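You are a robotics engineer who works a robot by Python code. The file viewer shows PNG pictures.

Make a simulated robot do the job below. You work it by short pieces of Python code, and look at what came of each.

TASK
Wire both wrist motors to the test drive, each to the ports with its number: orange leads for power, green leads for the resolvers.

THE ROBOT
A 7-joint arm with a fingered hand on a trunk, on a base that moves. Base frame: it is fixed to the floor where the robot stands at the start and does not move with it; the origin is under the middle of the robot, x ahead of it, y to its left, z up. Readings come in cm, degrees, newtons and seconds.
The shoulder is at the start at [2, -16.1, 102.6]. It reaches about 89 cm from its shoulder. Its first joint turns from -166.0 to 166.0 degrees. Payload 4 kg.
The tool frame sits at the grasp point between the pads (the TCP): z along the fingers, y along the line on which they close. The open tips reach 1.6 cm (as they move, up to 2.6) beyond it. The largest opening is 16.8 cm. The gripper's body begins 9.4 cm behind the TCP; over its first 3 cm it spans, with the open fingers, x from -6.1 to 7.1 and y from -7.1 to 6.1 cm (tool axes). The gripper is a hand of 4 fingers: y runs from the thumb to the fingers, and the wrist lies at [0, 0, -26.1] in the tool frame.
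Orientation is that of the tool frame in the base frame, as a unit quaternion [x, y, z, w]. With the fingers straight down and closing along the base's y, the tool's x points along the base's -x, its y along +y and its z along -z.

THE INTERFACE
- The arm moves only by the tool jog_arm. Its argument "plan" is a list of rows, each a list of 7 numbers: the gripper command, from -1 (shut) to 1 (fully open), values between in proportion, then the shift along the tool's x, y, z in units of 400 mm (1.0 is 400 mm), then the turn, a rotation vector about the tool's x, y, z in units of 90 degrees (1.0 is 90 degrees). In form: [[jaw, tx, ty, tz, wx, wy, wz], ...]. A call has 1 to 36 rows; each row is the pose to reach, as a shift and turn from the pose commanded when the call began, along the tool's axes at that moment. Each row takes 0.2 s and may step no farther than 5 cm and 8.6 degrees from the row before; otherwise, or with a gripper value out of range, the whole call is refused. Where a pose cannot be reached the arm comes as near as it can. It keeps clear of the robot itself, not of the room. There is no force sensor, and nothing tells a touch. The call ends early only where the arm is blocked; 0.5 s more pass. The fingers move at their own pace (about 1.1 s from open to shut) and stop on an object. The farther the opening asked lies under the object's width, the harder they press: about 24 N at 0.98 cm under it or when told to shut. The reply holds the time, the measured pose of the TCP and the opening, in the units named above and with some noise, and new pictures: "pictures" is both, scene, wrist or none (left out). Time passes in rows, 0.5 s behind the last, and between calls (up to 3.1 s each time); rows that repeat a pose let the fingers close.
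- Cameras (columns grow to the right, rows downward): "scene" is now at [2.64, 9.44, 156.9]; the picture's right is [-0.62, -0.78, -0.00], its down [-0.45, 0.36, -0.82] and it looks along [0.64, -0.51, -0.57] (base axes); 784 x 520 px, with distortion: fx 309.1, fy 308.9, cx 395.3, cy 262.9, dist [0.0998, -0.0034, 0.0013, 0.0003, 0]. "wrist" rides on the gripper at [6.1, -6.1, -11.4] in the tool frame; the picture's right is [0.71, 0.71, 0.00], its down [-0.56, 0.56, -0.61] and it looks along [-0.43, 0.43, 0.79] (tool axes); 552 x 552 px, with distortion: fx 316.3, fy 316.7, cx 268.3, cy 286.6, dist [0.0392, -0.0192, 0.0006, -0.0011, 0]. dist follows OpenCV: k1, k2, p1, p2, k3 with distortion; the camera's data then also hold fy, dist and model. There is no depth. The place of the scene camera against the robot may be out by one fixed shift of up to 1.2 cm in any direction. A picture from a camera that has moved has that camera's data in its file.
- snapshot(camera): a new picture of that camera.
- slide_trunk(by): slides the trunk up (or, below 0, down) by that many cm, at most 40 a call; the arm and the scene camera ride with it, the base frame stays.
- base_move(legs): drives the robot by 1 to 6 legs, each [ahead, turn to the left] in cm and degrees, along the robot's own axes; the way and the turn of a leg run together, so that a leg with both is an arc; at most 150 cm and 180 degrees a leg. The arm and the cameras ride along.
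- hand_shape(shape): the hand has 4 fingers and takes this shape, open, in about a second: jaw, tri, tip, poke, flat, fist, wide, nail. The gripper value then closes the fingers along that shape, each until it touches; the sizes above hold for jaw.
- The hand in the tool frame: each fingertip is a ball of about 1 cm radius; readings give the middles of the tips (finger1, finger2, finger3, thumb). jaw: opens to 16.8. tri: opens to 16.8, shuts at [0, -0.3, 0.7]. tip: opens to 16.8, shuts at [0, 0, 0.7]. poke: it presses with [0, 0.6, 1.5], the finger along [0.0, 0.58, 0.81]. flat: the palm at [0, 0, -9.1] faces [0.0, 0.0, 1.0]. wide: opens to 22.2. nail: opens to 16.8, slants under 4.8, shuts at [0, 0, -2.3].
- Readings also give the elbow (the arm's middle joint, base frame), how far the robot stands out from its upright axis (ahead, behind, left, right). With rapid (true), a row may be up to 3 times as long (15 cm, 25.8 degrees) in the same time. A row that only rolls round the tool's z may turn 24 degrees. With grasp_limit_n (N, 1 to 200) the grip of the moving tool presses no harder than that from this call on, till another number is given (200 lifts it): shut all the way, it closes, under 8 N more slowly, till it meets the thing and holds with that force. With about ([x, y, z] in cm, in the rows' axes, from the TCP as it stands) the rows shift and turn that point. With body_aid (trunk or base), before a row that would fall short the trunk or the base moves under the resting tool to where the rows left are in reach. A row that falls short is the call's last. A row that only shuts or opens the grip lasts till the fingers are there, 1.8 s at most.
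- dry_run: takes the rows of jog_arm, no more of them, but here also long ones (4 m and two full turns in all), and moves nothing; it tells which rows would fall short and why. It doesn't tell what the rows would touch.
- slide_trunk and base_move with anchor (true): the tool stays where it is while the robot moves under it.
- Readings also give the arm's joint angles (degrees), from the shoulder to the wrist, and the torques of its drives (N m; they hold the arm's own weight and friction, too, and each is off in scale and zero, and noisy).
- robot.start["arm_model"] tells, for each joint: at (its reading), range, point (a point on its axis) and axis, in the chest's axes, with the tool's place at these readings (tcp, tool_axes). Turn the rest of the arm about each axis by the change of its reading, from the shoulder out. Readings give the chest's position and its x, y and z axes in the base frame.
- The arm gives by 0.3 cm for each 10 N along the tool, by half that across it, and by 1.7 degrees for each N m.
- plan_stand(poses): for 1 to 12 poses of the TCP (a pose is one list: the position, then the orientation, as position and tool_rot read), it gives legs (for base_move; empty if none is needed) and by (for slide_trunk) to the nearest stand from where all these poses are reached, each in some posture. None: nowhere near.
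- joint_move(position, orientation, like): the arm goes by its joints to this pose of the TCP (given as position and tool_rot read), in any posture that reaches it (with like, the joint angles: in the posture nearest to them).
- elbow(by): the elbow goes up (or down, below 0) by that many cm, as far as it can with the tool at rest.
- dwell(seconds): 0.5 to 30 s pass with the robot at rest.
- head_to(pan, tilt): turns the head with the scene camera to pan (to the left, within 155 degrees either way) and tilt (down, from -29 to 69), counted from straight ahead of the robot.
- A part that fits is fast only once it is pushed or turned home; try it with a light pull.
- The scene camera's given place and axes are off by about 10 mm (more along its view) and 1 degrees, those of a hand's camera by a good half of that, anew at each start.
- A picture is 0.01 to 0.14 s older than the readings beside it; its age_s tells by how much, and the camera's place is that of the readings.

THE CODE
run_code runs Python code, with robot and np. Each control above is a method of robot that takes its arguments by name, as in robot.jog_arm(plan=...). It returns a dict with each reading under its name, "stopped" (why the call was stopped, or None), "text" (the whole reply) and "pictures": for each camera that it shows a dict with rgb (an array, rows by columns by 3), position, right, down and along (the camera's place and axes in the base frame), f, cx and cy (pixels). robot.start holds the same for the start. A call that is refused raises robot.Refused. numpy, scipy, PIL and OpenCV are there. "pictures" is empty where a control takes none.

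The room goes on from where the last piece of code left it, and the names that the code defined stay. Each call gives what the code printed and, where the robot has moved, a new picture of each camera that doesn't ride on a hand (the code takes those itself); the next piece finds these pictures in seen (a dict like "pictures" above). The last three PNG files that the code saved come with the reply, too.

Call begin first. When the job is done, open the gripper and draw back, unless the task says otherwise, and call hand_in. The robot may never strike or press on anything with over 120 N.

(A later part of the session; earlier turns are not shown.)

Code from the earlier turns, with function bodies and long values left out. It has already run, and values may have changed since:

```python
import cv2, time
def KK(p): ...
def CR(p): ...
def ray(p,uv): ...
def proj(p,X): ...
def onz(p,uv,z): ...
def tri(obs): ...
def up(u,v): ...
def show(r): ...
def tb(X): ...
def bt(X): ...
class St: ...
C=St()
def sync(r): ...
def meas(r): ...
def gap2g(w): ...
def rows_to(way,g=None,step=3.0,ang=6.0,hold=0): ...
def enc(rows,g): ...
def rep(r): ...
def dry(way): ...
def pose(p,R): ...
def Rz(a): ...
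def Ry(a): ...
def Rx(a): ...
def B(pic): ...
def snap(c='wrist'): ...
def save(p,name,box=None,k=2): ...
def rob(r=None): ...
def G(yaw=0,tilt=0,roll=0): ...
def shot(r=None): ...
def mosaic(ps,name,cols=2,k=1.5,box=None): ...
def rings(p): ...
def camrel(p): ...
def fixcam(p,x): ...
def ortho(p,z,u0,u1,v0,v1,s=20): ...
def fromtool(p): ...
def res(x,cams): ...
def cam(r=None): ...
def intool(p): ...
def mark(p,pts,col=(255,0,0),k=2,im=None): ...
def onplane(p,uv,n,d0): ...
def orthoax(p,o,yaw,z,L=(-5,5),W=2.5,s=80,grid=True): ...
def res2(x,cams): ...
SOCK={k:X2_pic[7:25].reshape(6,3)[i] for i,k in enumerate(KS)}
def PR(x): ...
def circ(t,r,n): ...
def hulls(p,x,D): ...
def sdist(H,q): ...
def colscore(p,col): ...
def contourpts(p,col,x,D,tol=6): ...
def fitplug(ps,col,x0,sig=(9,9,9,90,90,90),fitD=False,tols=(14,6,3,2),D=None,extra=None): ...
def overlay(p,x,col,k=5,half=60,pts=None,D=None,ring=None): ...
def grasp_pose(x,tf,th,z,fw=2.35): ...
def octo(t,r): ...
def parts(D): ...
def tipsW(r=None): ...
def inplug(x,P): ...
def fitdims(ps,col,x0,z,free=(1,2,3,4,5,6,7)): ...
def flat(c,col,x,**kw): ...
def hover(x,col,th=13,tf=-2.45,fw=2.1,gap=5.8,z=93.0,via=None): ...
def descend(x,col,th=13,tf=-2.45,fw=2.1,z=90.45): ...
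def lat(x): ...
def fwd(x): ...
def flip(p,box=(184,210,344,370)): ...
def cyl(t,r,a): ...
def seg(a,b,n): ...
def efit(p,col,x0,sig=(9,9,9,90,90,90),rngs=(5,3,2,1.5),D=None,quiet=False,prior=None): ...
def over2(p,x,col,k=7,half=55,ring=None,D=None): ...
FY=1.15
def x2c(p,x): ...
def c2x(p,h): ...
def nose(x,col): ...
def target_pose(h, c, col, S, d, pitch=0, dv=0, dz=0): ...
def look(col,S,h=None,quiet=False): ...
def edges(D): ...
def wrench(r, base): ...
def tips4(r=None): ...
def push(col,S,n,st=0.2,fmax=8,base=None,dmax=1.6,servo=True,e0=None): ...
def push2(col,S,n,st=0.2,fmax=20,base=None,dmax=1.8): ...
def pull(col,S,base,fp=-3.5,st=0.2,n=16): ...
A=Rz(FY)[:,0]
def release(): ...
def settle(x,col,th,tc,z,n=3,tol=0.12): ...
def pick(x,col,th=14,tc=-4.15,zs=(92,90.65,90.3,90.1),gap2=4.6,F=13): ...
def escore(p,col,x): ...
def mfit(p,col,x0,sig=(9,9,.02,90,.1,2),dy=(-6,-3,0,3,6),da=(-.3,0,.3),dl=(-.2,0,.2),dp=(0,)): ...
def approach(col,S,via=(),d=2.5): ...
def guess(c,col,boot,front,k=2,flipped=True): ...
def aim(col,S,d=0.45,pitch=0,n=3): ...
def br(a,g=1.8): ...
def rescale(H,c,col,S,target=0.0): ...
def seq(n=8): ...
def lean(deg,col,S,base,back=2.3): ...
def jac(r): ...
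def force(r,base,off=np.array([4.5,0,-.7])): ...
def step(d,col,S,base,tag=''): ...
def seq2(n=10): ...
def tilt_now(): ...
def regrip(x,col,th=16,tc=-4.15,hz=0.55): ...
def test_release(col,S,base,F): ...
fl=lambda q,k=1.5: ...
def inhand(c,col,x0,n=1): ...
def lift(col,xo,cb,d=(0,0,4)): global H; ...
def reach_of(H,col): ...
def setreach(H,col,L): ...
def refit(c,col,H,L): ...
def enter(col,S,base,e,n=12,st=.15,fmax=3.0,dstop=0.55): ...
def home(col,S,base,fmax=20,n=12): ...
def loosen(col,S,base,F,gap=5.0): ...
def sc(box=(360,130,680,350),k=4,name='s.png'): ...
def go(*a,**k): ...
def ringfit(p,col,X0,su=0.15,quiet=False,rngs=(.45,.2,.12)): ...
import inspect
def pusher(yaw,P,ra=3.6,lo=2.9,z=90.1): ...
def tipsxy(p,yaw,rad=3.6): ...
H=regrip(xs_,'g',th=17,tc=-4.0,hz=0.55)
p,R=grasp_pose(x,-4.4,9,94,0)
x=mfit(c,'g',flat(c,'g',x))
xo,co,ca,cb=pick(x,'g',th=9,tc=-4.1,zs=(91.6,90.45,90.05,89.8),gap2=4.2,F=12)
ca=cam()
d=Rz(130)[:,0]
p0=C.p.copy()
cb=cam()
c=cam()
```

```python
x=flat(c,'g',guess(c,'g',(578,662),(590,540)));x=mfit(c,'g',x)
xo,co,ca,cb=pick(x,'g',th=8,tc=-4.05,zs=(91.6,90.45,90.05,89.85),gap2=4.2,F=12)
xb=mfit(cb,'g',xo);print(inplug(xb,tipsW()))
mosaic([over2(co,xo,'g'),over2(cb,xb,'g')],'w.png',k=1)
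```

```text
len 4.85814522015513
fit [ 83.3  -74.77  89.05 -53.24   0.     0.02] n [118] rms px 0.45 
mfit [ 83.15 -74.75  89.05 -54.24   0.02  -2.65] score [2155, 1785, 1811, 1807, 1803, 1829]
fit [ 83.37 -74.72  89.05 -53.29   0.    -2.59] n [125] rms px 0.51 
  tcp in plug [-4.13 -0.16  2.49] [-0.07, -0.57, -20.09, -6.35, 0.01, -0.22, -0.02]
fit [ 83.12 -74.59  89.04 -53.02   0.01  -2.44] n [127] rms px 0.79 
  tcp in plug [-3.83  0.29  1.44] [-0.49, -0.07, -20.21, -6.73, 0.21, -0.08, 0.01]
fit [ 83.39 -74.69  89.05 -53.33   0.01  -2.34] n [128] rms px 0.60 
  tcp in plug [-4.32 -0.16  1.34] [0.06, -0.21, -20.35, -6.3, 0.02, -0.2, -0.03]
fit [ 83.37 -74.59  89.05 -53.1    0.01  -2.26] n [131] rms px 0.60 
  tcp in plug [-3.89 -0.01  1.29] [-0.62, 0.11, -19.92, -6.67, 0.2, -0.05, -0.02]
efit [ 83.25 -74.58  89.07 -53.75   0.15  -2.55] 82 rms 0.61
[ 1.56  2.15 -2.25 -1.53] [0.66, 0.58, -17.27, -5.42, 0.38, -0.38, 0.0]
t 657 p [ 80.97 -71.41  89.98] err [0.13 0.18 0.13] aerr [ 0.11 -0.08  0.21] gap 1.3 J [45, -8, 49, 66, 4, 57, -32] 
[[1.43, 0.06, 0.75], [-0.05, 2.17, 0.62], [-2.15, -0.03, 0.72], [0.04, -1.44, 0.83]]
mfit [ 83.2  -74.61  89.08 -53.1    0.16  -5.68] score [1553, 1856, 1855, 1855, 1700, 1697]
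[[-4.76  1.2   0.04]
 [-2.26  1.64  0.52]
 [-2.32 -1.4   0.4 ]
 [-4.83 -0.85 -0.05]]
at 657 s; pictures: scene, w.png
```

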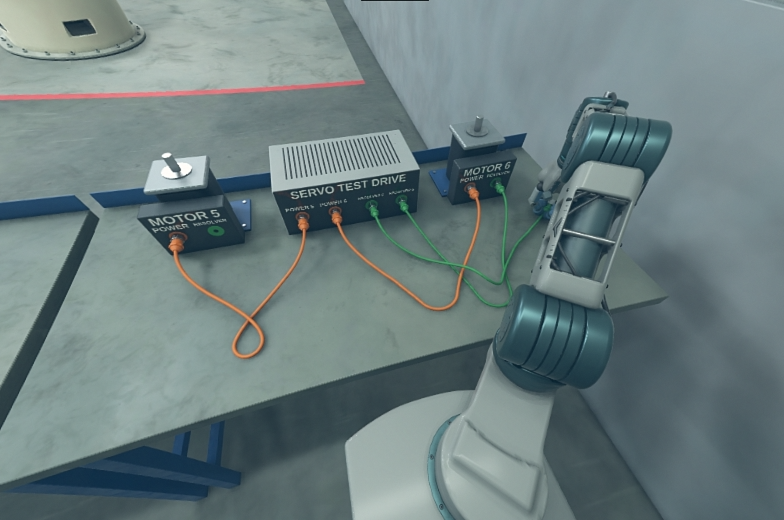

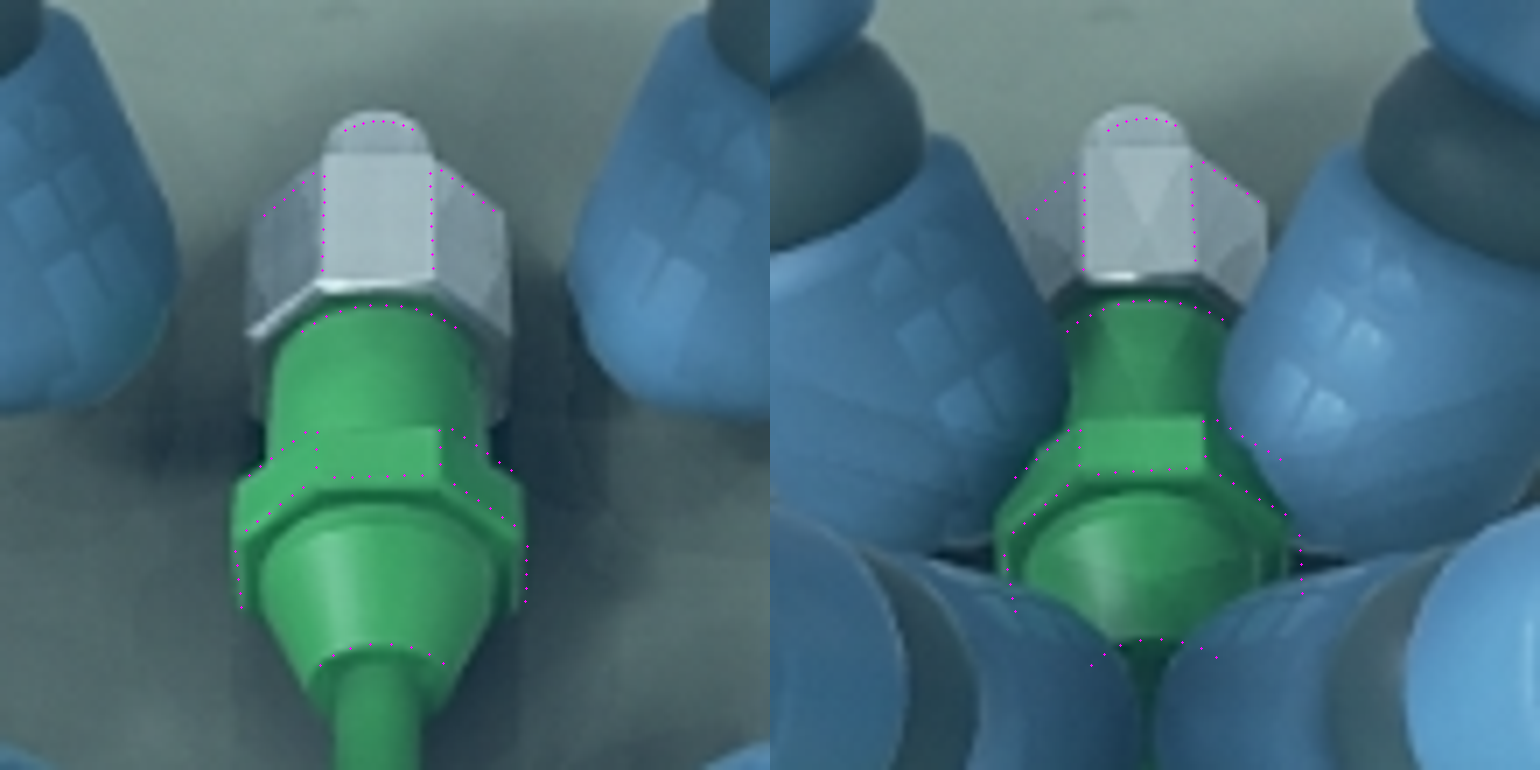

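```python
lift('g',xo,cb)
print(tips4())
W=[([77,-66,104],G(-45,16)),([71,-52,116],G(-28,24)),([68,-32,124],G(-8,30)),([68,-10,122],G(8,28)),([71,8,112],G(10,18)),([76,16,102],G(2,11))]
dry(W)
```

```text
mfit [ 83.2  -74.61  89.08 -53.1    0.16  -5.68] score [1553, 1856, 1855, 1855, 1700, 1697]
[[-4.76  1.2   0.04]
 [-2.26  1.64  0.52]
 [-2.32 -1.4   0.4 ]
 [-4.83 -0.85 -0.05]]
t 659 p [ 80.97 -71.4   93.77] err [ 0.14  0.2  -0.08] aerr [-0.04 -0.1   0.04] gap 1.29 J [44, -7, 46, 64, 5, 63, -33] 
[[1.43, 0.06, 0.75], [-0.05, 2.17, 0.62], [-2.15, -0.03, 0.72], [0.04, -1.44, 0.83]]
mfit [ 83.29 -74.67  92.85 -52.62   2.61  -4.3 ] score [1856, 1726, 1856, 1757, 1537, 1856]
[ 1.43  2.17 -2.15 -1.44]
every row is in reach
fingertips at the last pose, as now bent (base frame): [[77.0, -5.7, 101.1], [79.5, -5.8, 101.7], [78.7, -8.7, 101.6], [76.5, -7.6, 101.1]]
at 659 s; pictures: scene, w.png
```

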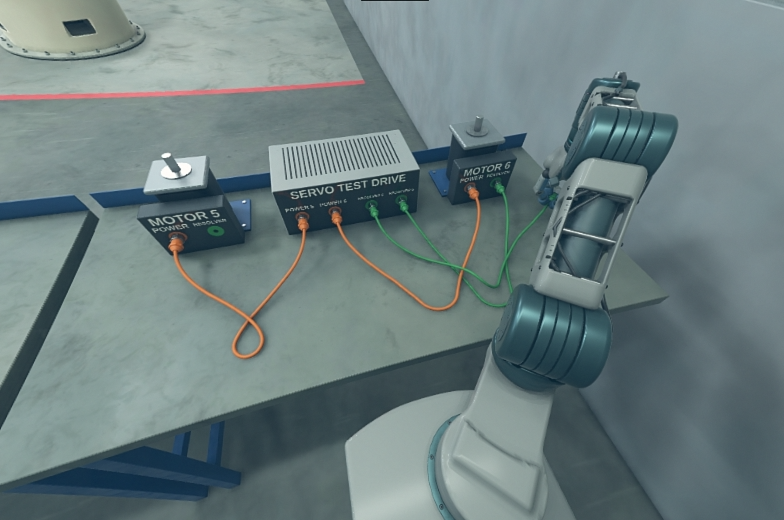

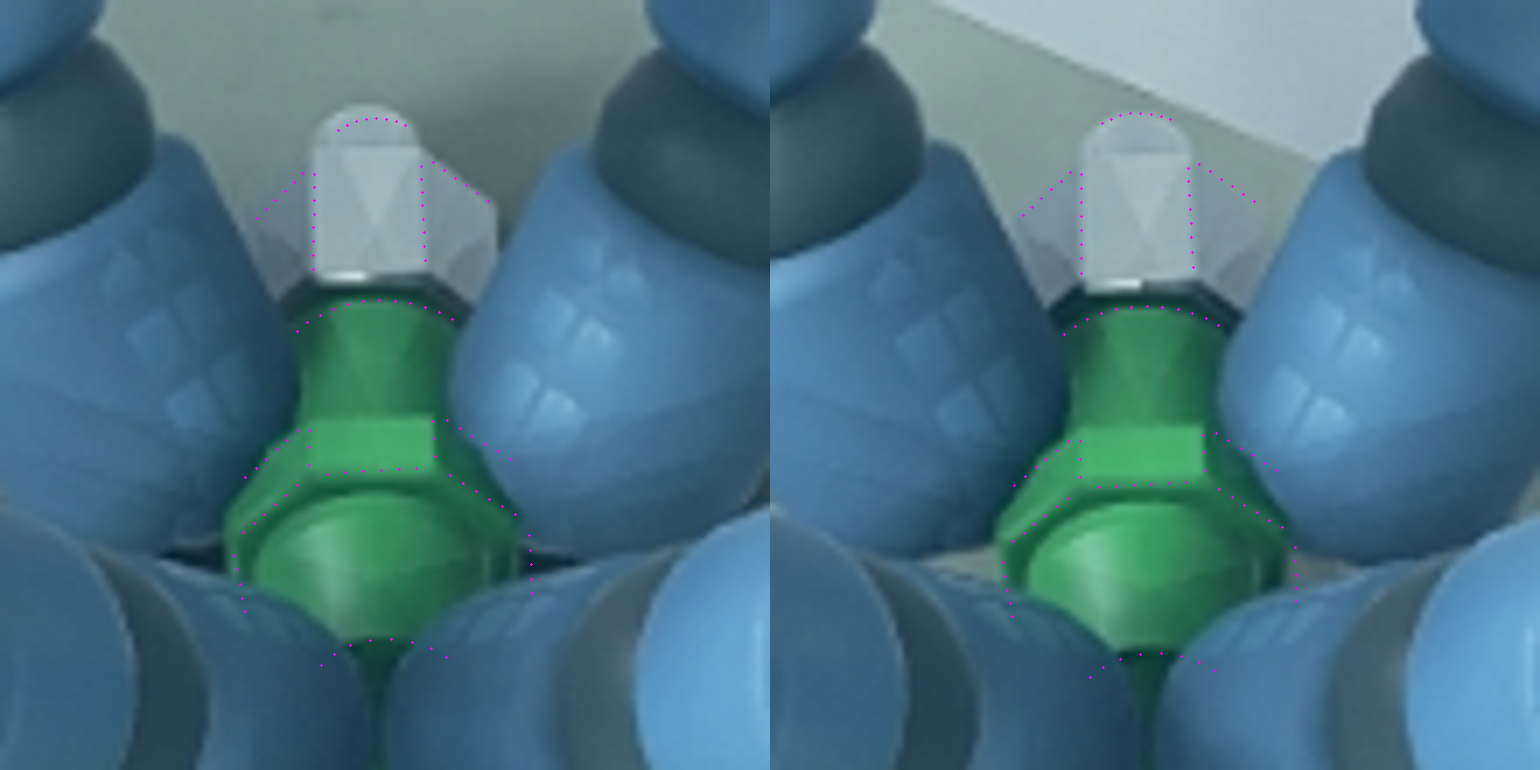

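```python
r=go(way=W[:2],step=1.8,ang=4,hold=1);s1=r['pictures']['scene']['rgb'];c1=cam();print(tips4())
r=go(way=W[2:3],step=1.8,ang=4,hold=1);c=cam();print(tips4())
save(s1,'s.png',(250,100,680,380),2.5)
mosaic([c1['rgb'][::-1,::-1],c['rgb'][::-1,::-1]],'w.png',k=1.4)
```

```text
t 663 p [ 71.1  -51.75 115.86] err [ 0.1   0.25 -0.14] aerr [-0.1  -0.22 -0.08] gap 1.29 J [43, -22, -20, 110, 7, 65, -45] 
[ 1.43  2.17 -2.15 -1.44]
t 666 p [ 68.19 -31.78 123.89] err [ 0.19  0.22 -0.11] aerr [ 0.07  0.1  -0.1 ] gap 1.29 J [2, 0, -40, 108, 19, 81, -58] 
[ 1.43  2.17 -2.15 -1.44]
at 666 s; pictures: scene, s.png, w.png
```

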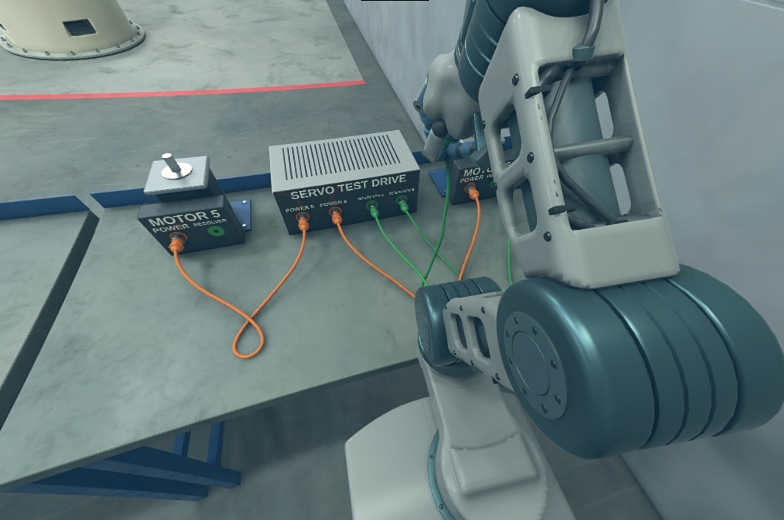

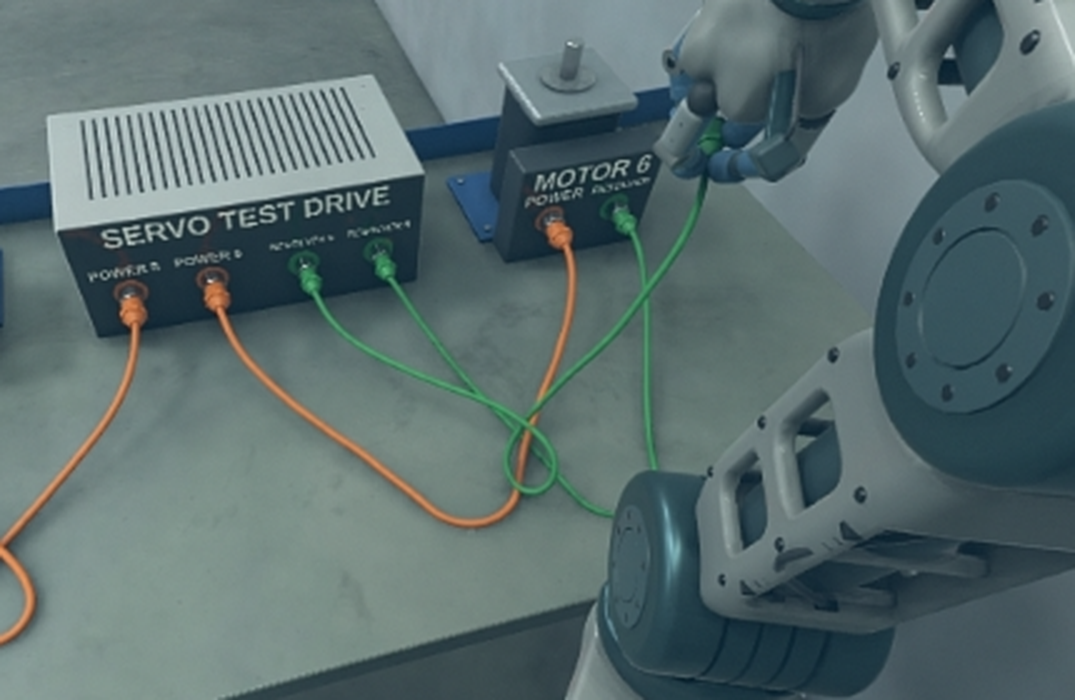

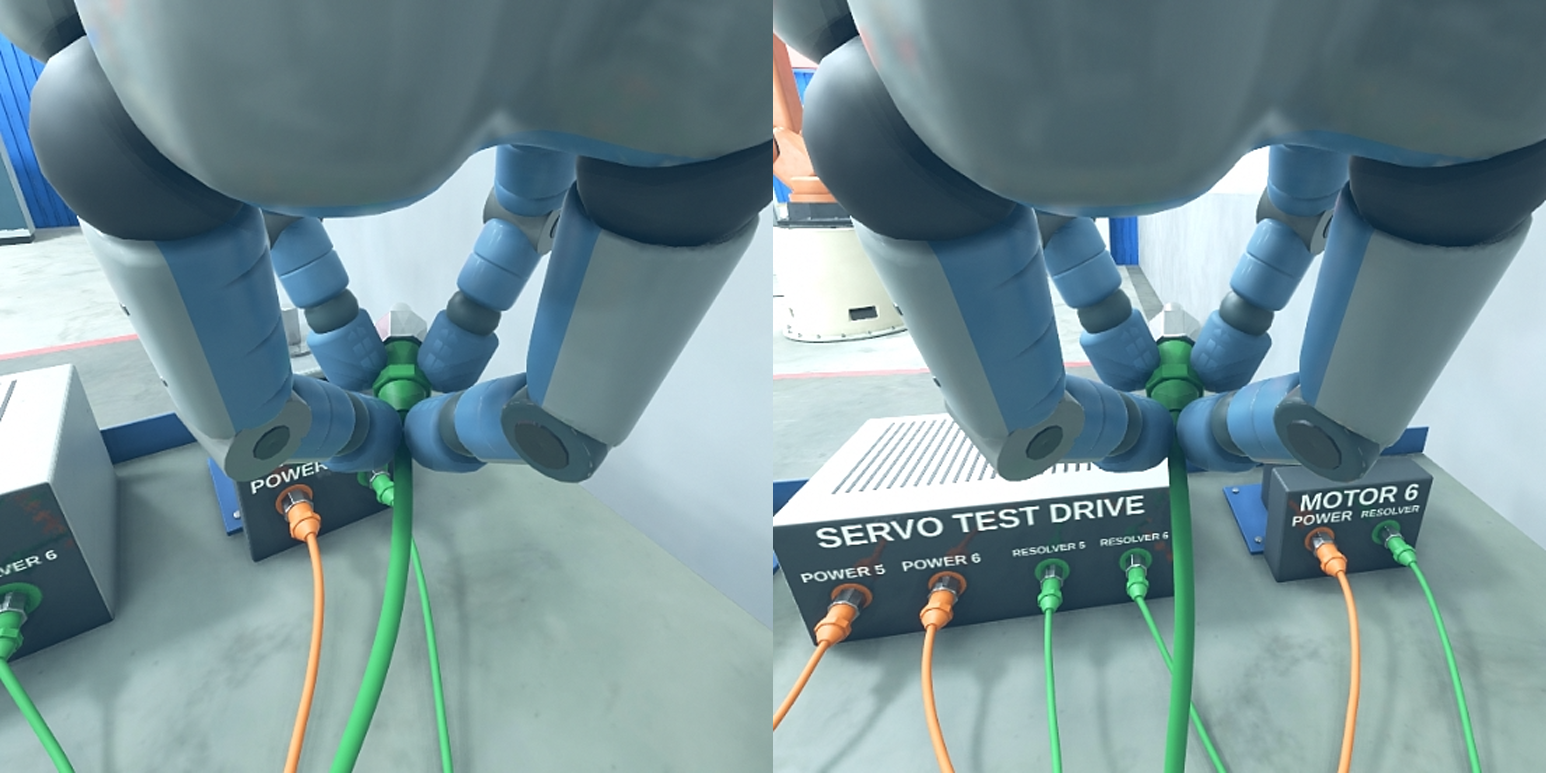

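```python
r=go(way=W[3:4],step=1.8,ang=4,hold=1);s1=r['pictures']['scene']['rgb'];print(tips4())
r=go(way=W[4:5],step=1.8,ang=4,hold=1);c=cam();print(tips4())
save(s1,'s.png',(150,100,580,380),2.5)
save(c['rgb'][::-1,::-1].copy(),'w.png')
```

```text
t 670 p [ 68.29  -9.99 121.84] err [ 0.29  0.01 -0.16] aerr [-0.02  0.14 -0.19] gap 1.27 J [-46, 26, -30, 106, 22, 75, -56] 
[ 1.43  2.17 -2.15 -1.44]
t 673 p [ 71.18   8.14 111.91] err [ 0.18  0.14 -0.09] aerr [ 0.09 -0.36 -0.14] gap 1.29 J [-58, 16, 1, 96, 23, 66, -36] 
[ 1.43  2.17 -2.15 -1.44]
at 673 s; pictures: scene, s.png, w.png
```

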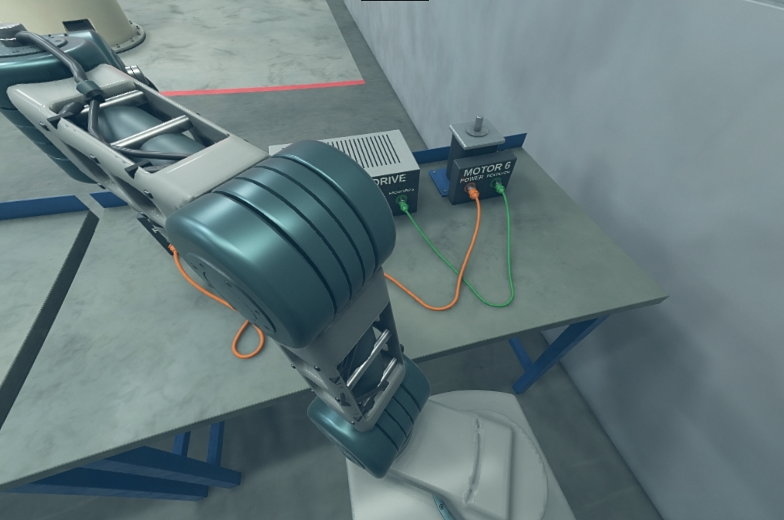

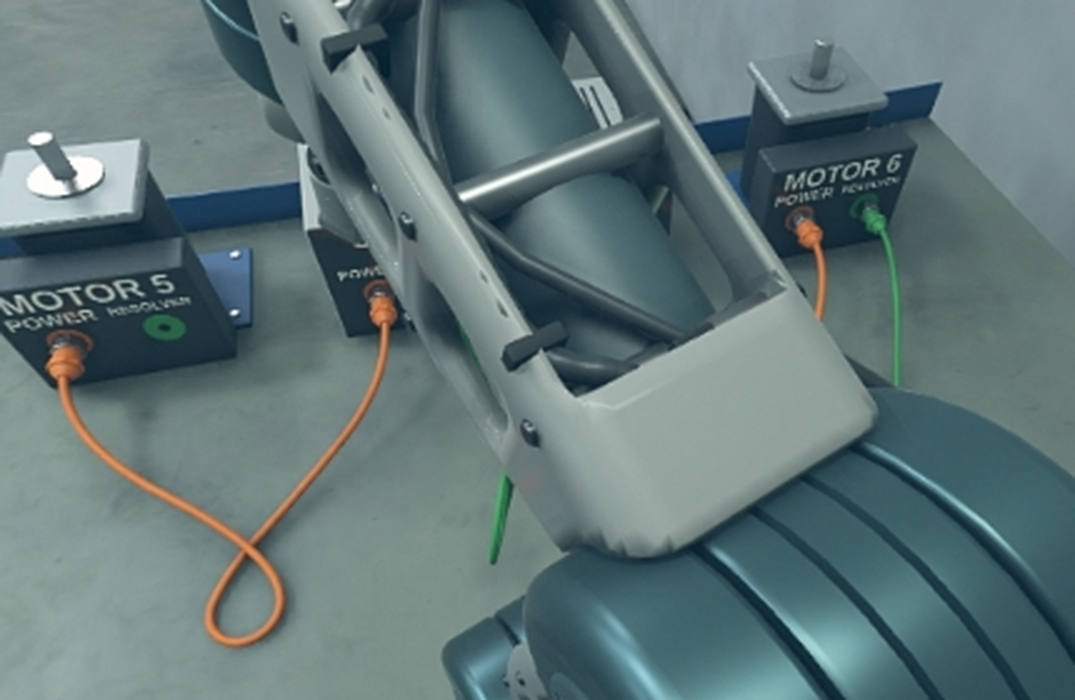

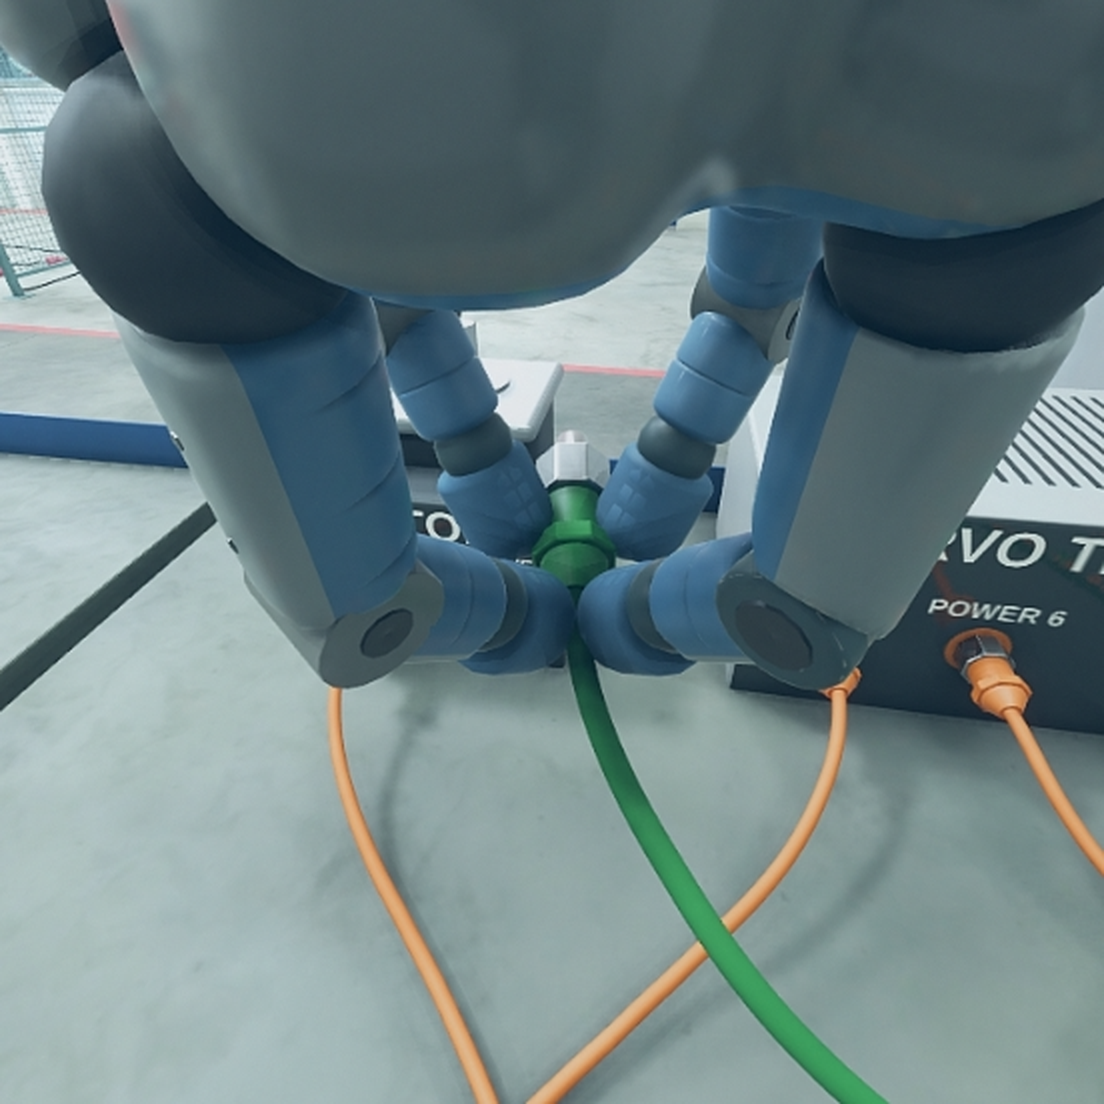

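```python
r=go(way=W[5:],step=1.8,ang=4,hold=1);c=cam();print(tips4())
H=refit(c,'g',H,5.25)
S=np.array(SOCK['m5r'],float);c,x,Sn,e=approach('g',S)
H=refit(c,'g',H,5.25);print(S,Sn);S=Sn*.6+S*.4;print(tilt_now())
mosaic([over2(c,c2x(c,H),'g',ring=Sn),cv2.resize(c['rgb'][::-1,::-1],(770,770))],'w.png',k=1)
```

```text
t 675 p [ 76.11  16.05 101.98] err [ 0.11  0.05 -0.02] aerr [-0.31  0.03 -0.16] gap 1.29 J [-55, 11, 30, 75, 18, 66, -21] 
[ 1.43  2.17 -2.15 -1.44]
in hand [ 80.3   16.22 101.28   3.24   6.99  -4.91] dist 18.44247730677236
t 677 p [81.99 16.29 95.15] err [ 0.26  0.05 -0.07] aerr [ 0.27 -0.27  0.02] gap 1.26 J [-47, 9, 50, 53, 9, 73, -15] 
nose-port [-2.43  0.14  0.16] yaw/pitch [1.22 0.18] tips [ 1.43  2.1  -2.15 -1.44] tq [-0.71, -0.21, -20.34, -6.66, -0.02, -0.14, 0.09]
in hand [85.9  16.41 94.08  1.31  0.62 -4.42] dist 18.443264490106323
[89.66 16.37 93.98] [89.58 16.35 93.91]
4.283792654365651
at 677 s; pictures: scene, w.png
```

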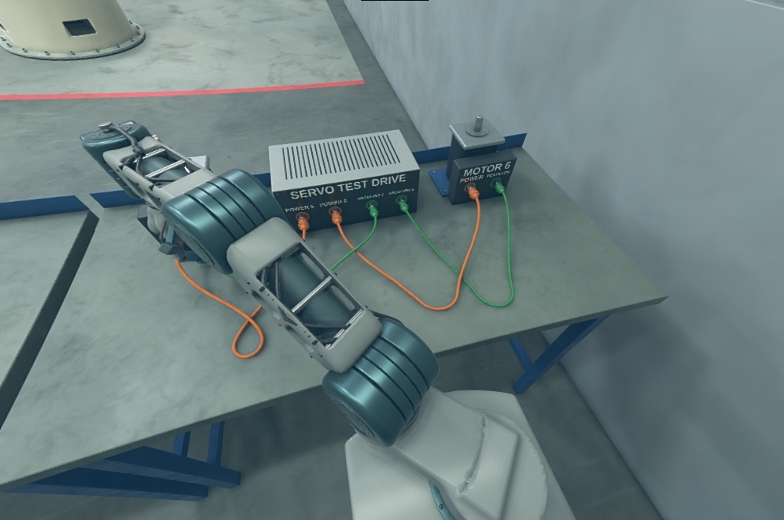

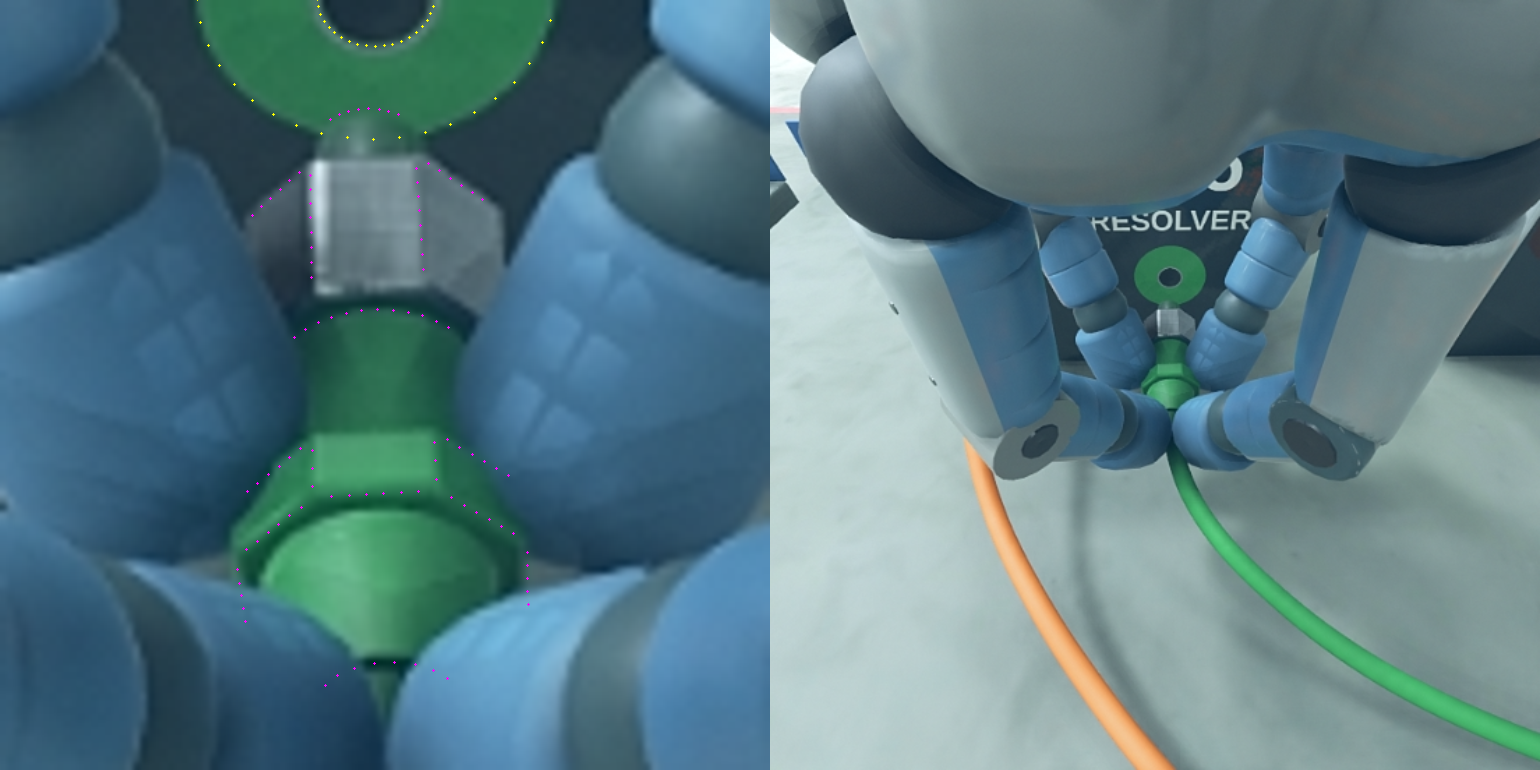

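```python
dry([([86.3,16.3,95],G(1,6))])
c,x,Sn,e=aim('g',S,pitch=2.0);S=(S+Sn)/2;print(S,e,tilt_now())
LOG=[c];base=np.array(C.r['joint torques'])
F,e=enter('g',S,base,e,dstop=.45);seq()
```

```text
would fall short: row 1 (row 1: the arm can't take that pose from this posture; short by 0.8 cm and 0.0 degrees; no clear posture reaches the last pose from here; it does with the base 10.0 cm ahead and 0.0 to the left; it does with the tool turned by [14.0, -4.0, 2.0] degrees about the base axes; with body_aid the robot looks for a place from which the rows are in reach)
fingertips at the last pose, as now bent (base frame): [[86.9, -8.4, 94.2], [89.4, -8.6, 94.5], [88.6, -11.5, 94.4], [86.4, -10.3, 94.2]]
nose-port [-0.49  0.08 -0.05] yaw/pitch [1.15 1.97] tips [ 1.43  2.1  -2.15 -1.44] tq [-0.48, -0.3, -21.7, -6.65, 0.2, -0.19, 0.04]
nose-port [-0.49  0.08 -0.05] yaw/pitch [1.15 1.97] tips [ 1.43  2.1  -2.15 -1.44] tq [-0.48, -0.3, -21.7, -6.65, 0.2, -0.19, 0.04]
[89.59 16.36 93.89] [-0.49  0.08 -0.05] 5.4505850361146
0 cmd [83.82 16.12 94.94] nose [-0.4  -0.02  0.01] pitch 1.9 F [ 0.1  0.2 -0. ] M [0.01 0.14 0.02] [ 1.43  2.1  -2.15 -1.44]
    by ring [-0.4   0.04 -0.05]
1 cmd [83.97 16.11 94.96] nose [ 0.02 -0.1  -0.02] pitch 2.0 F [-0.   0.2  0.1] M [0.02 0.12 0.02] [ 1.43  2.1  -2.15 -1.44]
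2 cmd [84.12 16.11 94.96] nose [-0.03 -0.13 -0.12] pitch 2.0 F [0.  0.1 0.3] M [0.05 0.11 0.01] [ 1.43  2.1  -2.15 -1.44]
3 cmd [84.27 16.11 94.96] nose [ 0.07 -0.12  0.04] pitch 1.9 F [0.2 0.2 0.1] M [0.05 0.15 0.  ] [ 1.43  2.1  -2.15 -1.44]
4 cmd [84.42 16.12 94.96] nose [ 0.31 -0.19  0.07] pitch 1.9 F [ 1.2 -0.4  0.4] M [ 0.06  0.04 -0.02] [ 1.43  2.1  -2.15 -1.44]
5 cmd [84.57 16.12 94.96] nose [ 0.4   0.15 -0.06] pitch 1.9 F [ 2.4 -0.5  0.7] M [ 0.01  0.02 -0.01] [ 1.43  2.1  -2.15 -1.44]
6 cmd [84.72 16.12 94.96] nose [ 0.41 -0.05  0.09] pitch 1.7 F [ 4.1 -0.5  1.5] M [-0.01  0.09  0.01] [ 1.43  2.1  -2.15 -1.44]
at 682 s; pictures: scene, w.png
```

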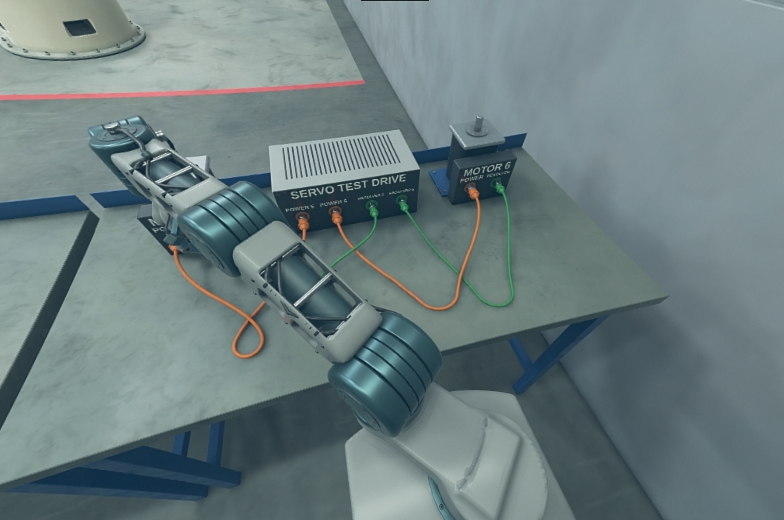

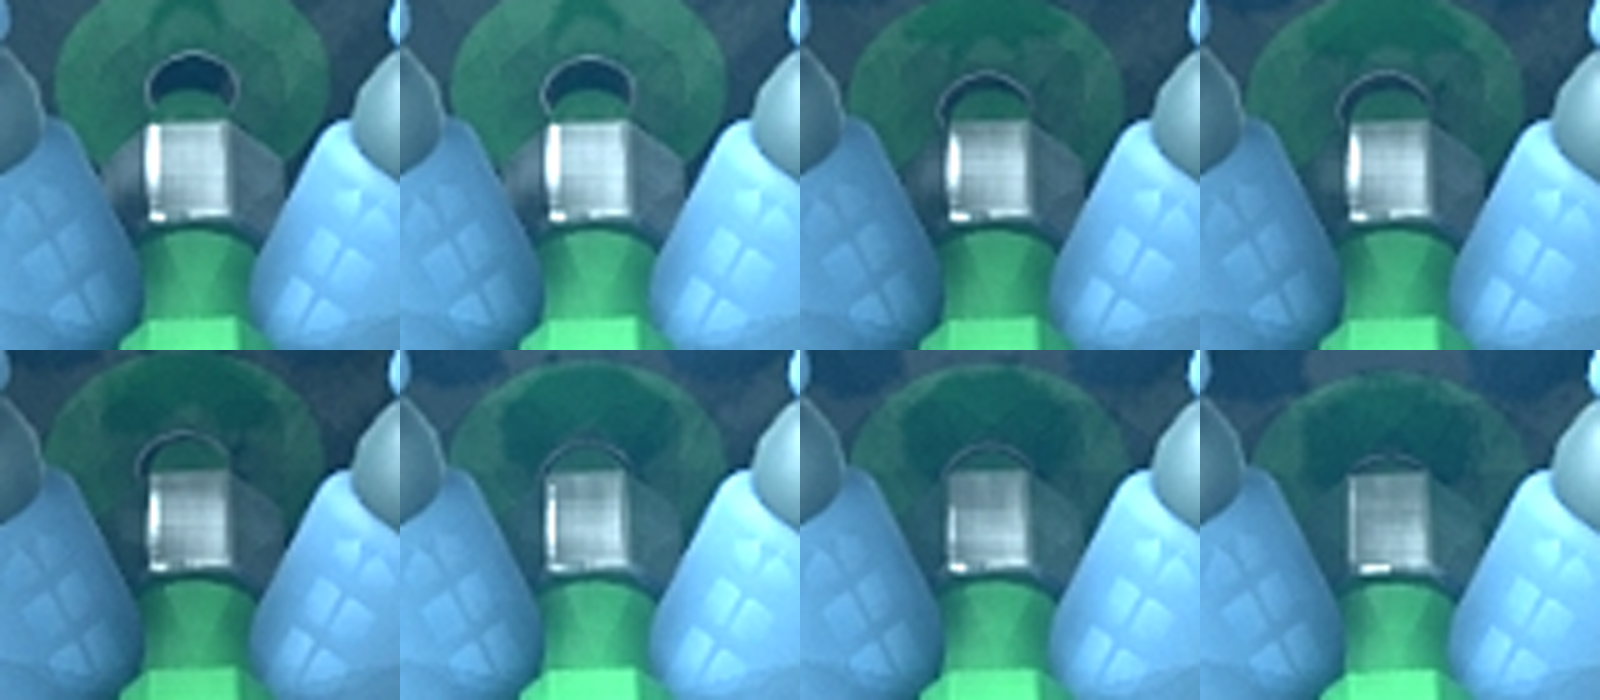

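```python
Rt=Rz(FY)@Ry(-1.5)@Rz(FY).T
pn=S+A*.2
r=go(pn+Rt@(C.p-pn),Rt@C.R,step=.3,ang=1,hold=1,quiet=True);print(tilt_now(),force(r,base))
dry([(C.p+A*1.1,C.R)])
F,e=home('g',S,base,fmax=9.5,n=5);seq2(5)
```

```text
6.727106325883332 [ 3.03 -0.59  1.16 -0.05 -0.05  0.01]
every row is in reach
fingertips at the last pose, as now bent (base frame): [[86.4, -8.4, 94.0], [88.9, -8.6, 94.4], [88.0, -11.5, 94.3], [85.8, -10.3, 94.0]]
 cmd [84.89 16.12 94.83] nose [ 0.67 -0.05 -0.  ] pitch 3.3 F [ 3.1 -0.4  1.4] M [-0.01  0.09 -0.01] [ 1.43  2.1  -2.15 -1.44]
 cmd [85.09 16.13 94.83] nose [ 0.68  0.05 -0.06] pitch 3.1 F [ 5.1 -0.1  1.8] M [-0.02  0.03  0.04] [ 1.43  2.1  -2.15 -1.44]
 cmd [85.29 16.13 94.83] nose [0.82 0.07 0.1 ] pitch 3.1 F [8.  0.1 2.8] M [-0.03 -0.03 -0.  ] [ 1.43  2.1  -2.15 -1.44]
 cmd [85.49 16.14 94.83] nose [ 0.68 -0.04  0.01] pitch 3.0 F [11.9  1.3  1.9] M [ 0.01 -0.02 -0.15] [ 1.43  2.1  -2.15 -1.44]
at 685 s; pictures: scene, w.png
```

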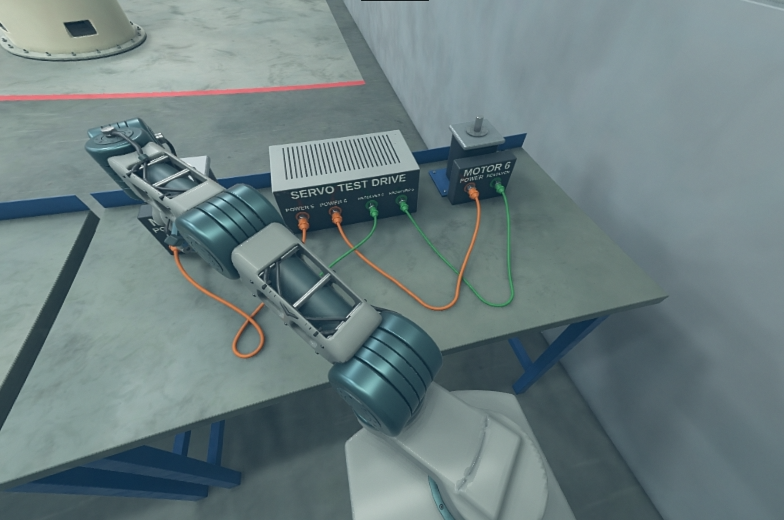

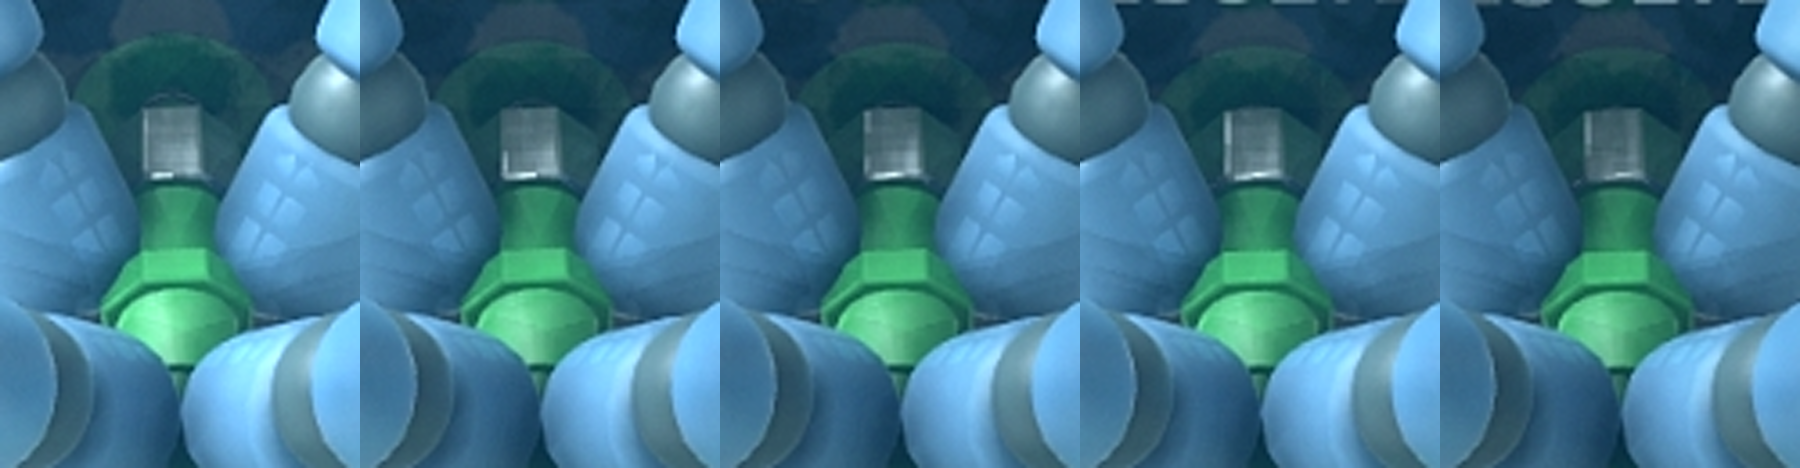

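```python
xs_=loosen('g',S,base,F,gap=4.2);c=LOG[-1]
xs_=mfit(c,'g',np.r_[S-A*.6+[0,0,-.05],1,4,-4],sig=(9,9,.1,5,3,4),dy=(-2,0,2,4),da=(-.2,0,.2),dl=(-.1,0,.1),dp=(-3,0,3))
print(xs_, inplug(xs_,meas(C.r)[0]),Rz(FY).T@(nose(xs_,'g')-S),force(C.r,base))
mosaic([over2(c,xs_,'g'),cv2.resize(flip(c,(144,160,384,400)),(770,770))],'w.png',k=1)
```

```text
cmd [84.87 16.12 94.83] nose [ 0.79 -0.04 -0.02] pitch 3.3 F [ 0.5 -0.4  0.4] M [-0.01  0.08  0.01] [ 1.43  2.1  -2.15 -1.44]
mfit [88.96 16.35 93.81  2.07  3.32 -4.34] score [2419, 2420, 2096, 2420, 2420, 2420]
mfit [88.92 16.35 93.84  2.1   3.29 -4.22] score [2395, 2397, 2397, 2395, 2394, 2376]
[88.92 16.35 93.84  2.1   3.29 -4.22] [-4.19  0.07  1.16] [0.58 0.03 0.02] [ 3.38 -0.29  1.82 -0.02  0.09 -0.12]
at 687 s; pictures: scene, w.png
```

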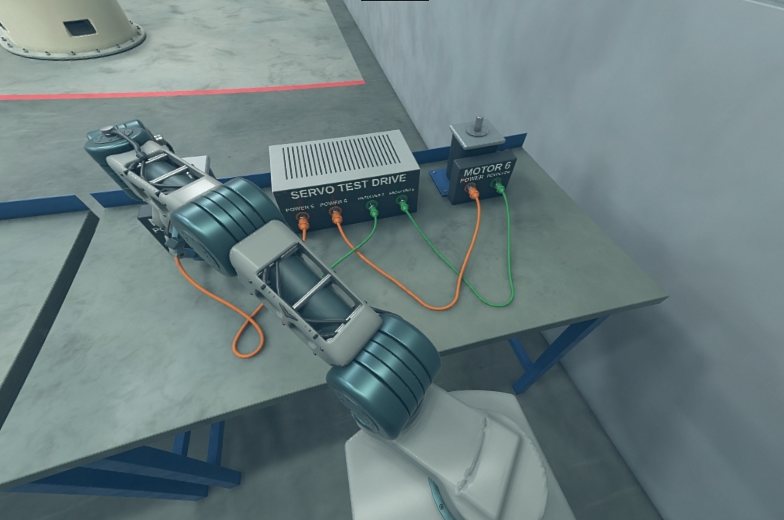

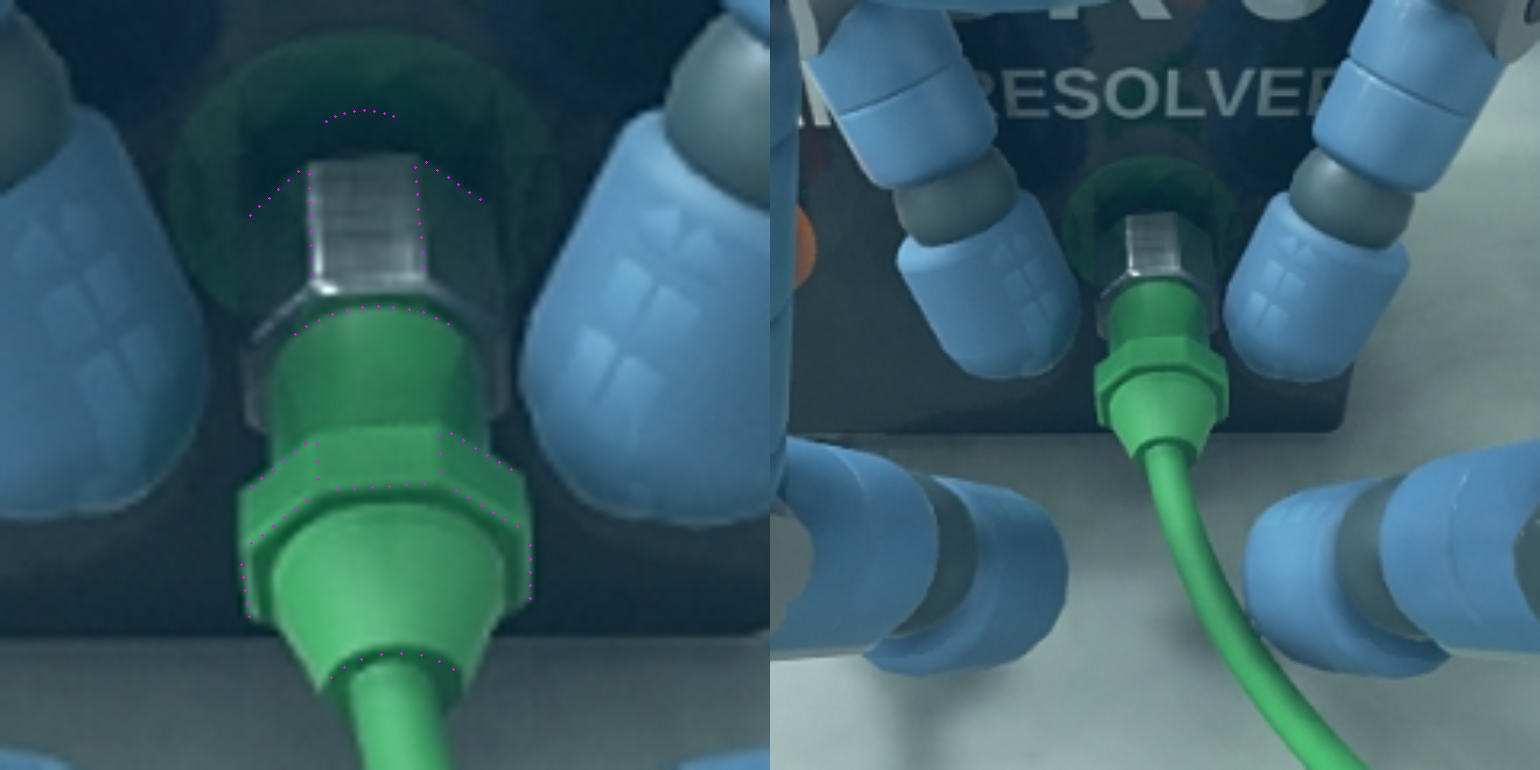

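```python
H=regrip(xs_,'g',th=17,tc=-4.0,hz=0.55)
x=c2x(LOG[-1],H);print(x,Rz(FY).T@(nose(x,'g')-S),C.p)
c=LOG[-1];mosaic([over2(c,x,'g'),cv2.resize(flip(c,(144,160,384,400)),(770,770))],'w.png',k=1)
dry([(C.p+A*2.2,C.R)])
```

```text
mfit [88.91 16.3  93.85  2.02  2.65 -4.18] score [2309, 2309, 2295, 2295, 2298, 2302]
[-3.66  0.1   0.63] [ 1.49  0.72 -2.04]
mfit [88.88 16.22 93.84  1.97  1.67 -4.6 ] score [2283, 2281, 2283, 2281, 2284, 2285]
[-4.03 -0.02  0.54] [ 1.8   1.06 -2.54]
[ 1.26  2.45 -2.25 -1.23]
[[1.26, -0.05, 0.72], [0.01, 2.45, 0.7], [-2.25, 0.03, 0.58], [0.0, -1.1, 0.72]] [ 3.63  2.31 -2.48 -0.19  0.01 -0.14]
mfit [88.99 16.43 93.82  1.93  2.51 -6.74] score [1297, 1912, 1912, 1540, 1251, 1313]
[88.99 16.43 93.82  1.93  2.51 -6.74] [ 0.65  0.1  -0.01] [84.63 15.94 94.13]
every row is in reach
fingertips at the last pose, as now bent (base frame): [[87.5, -9.0, 93.2], [90.1, -8.9, 94.0], [89.1, -12.0, 94.0], [87.2, -10.7, 93.2]]
at 693 s; pictures: scene, w.png
```

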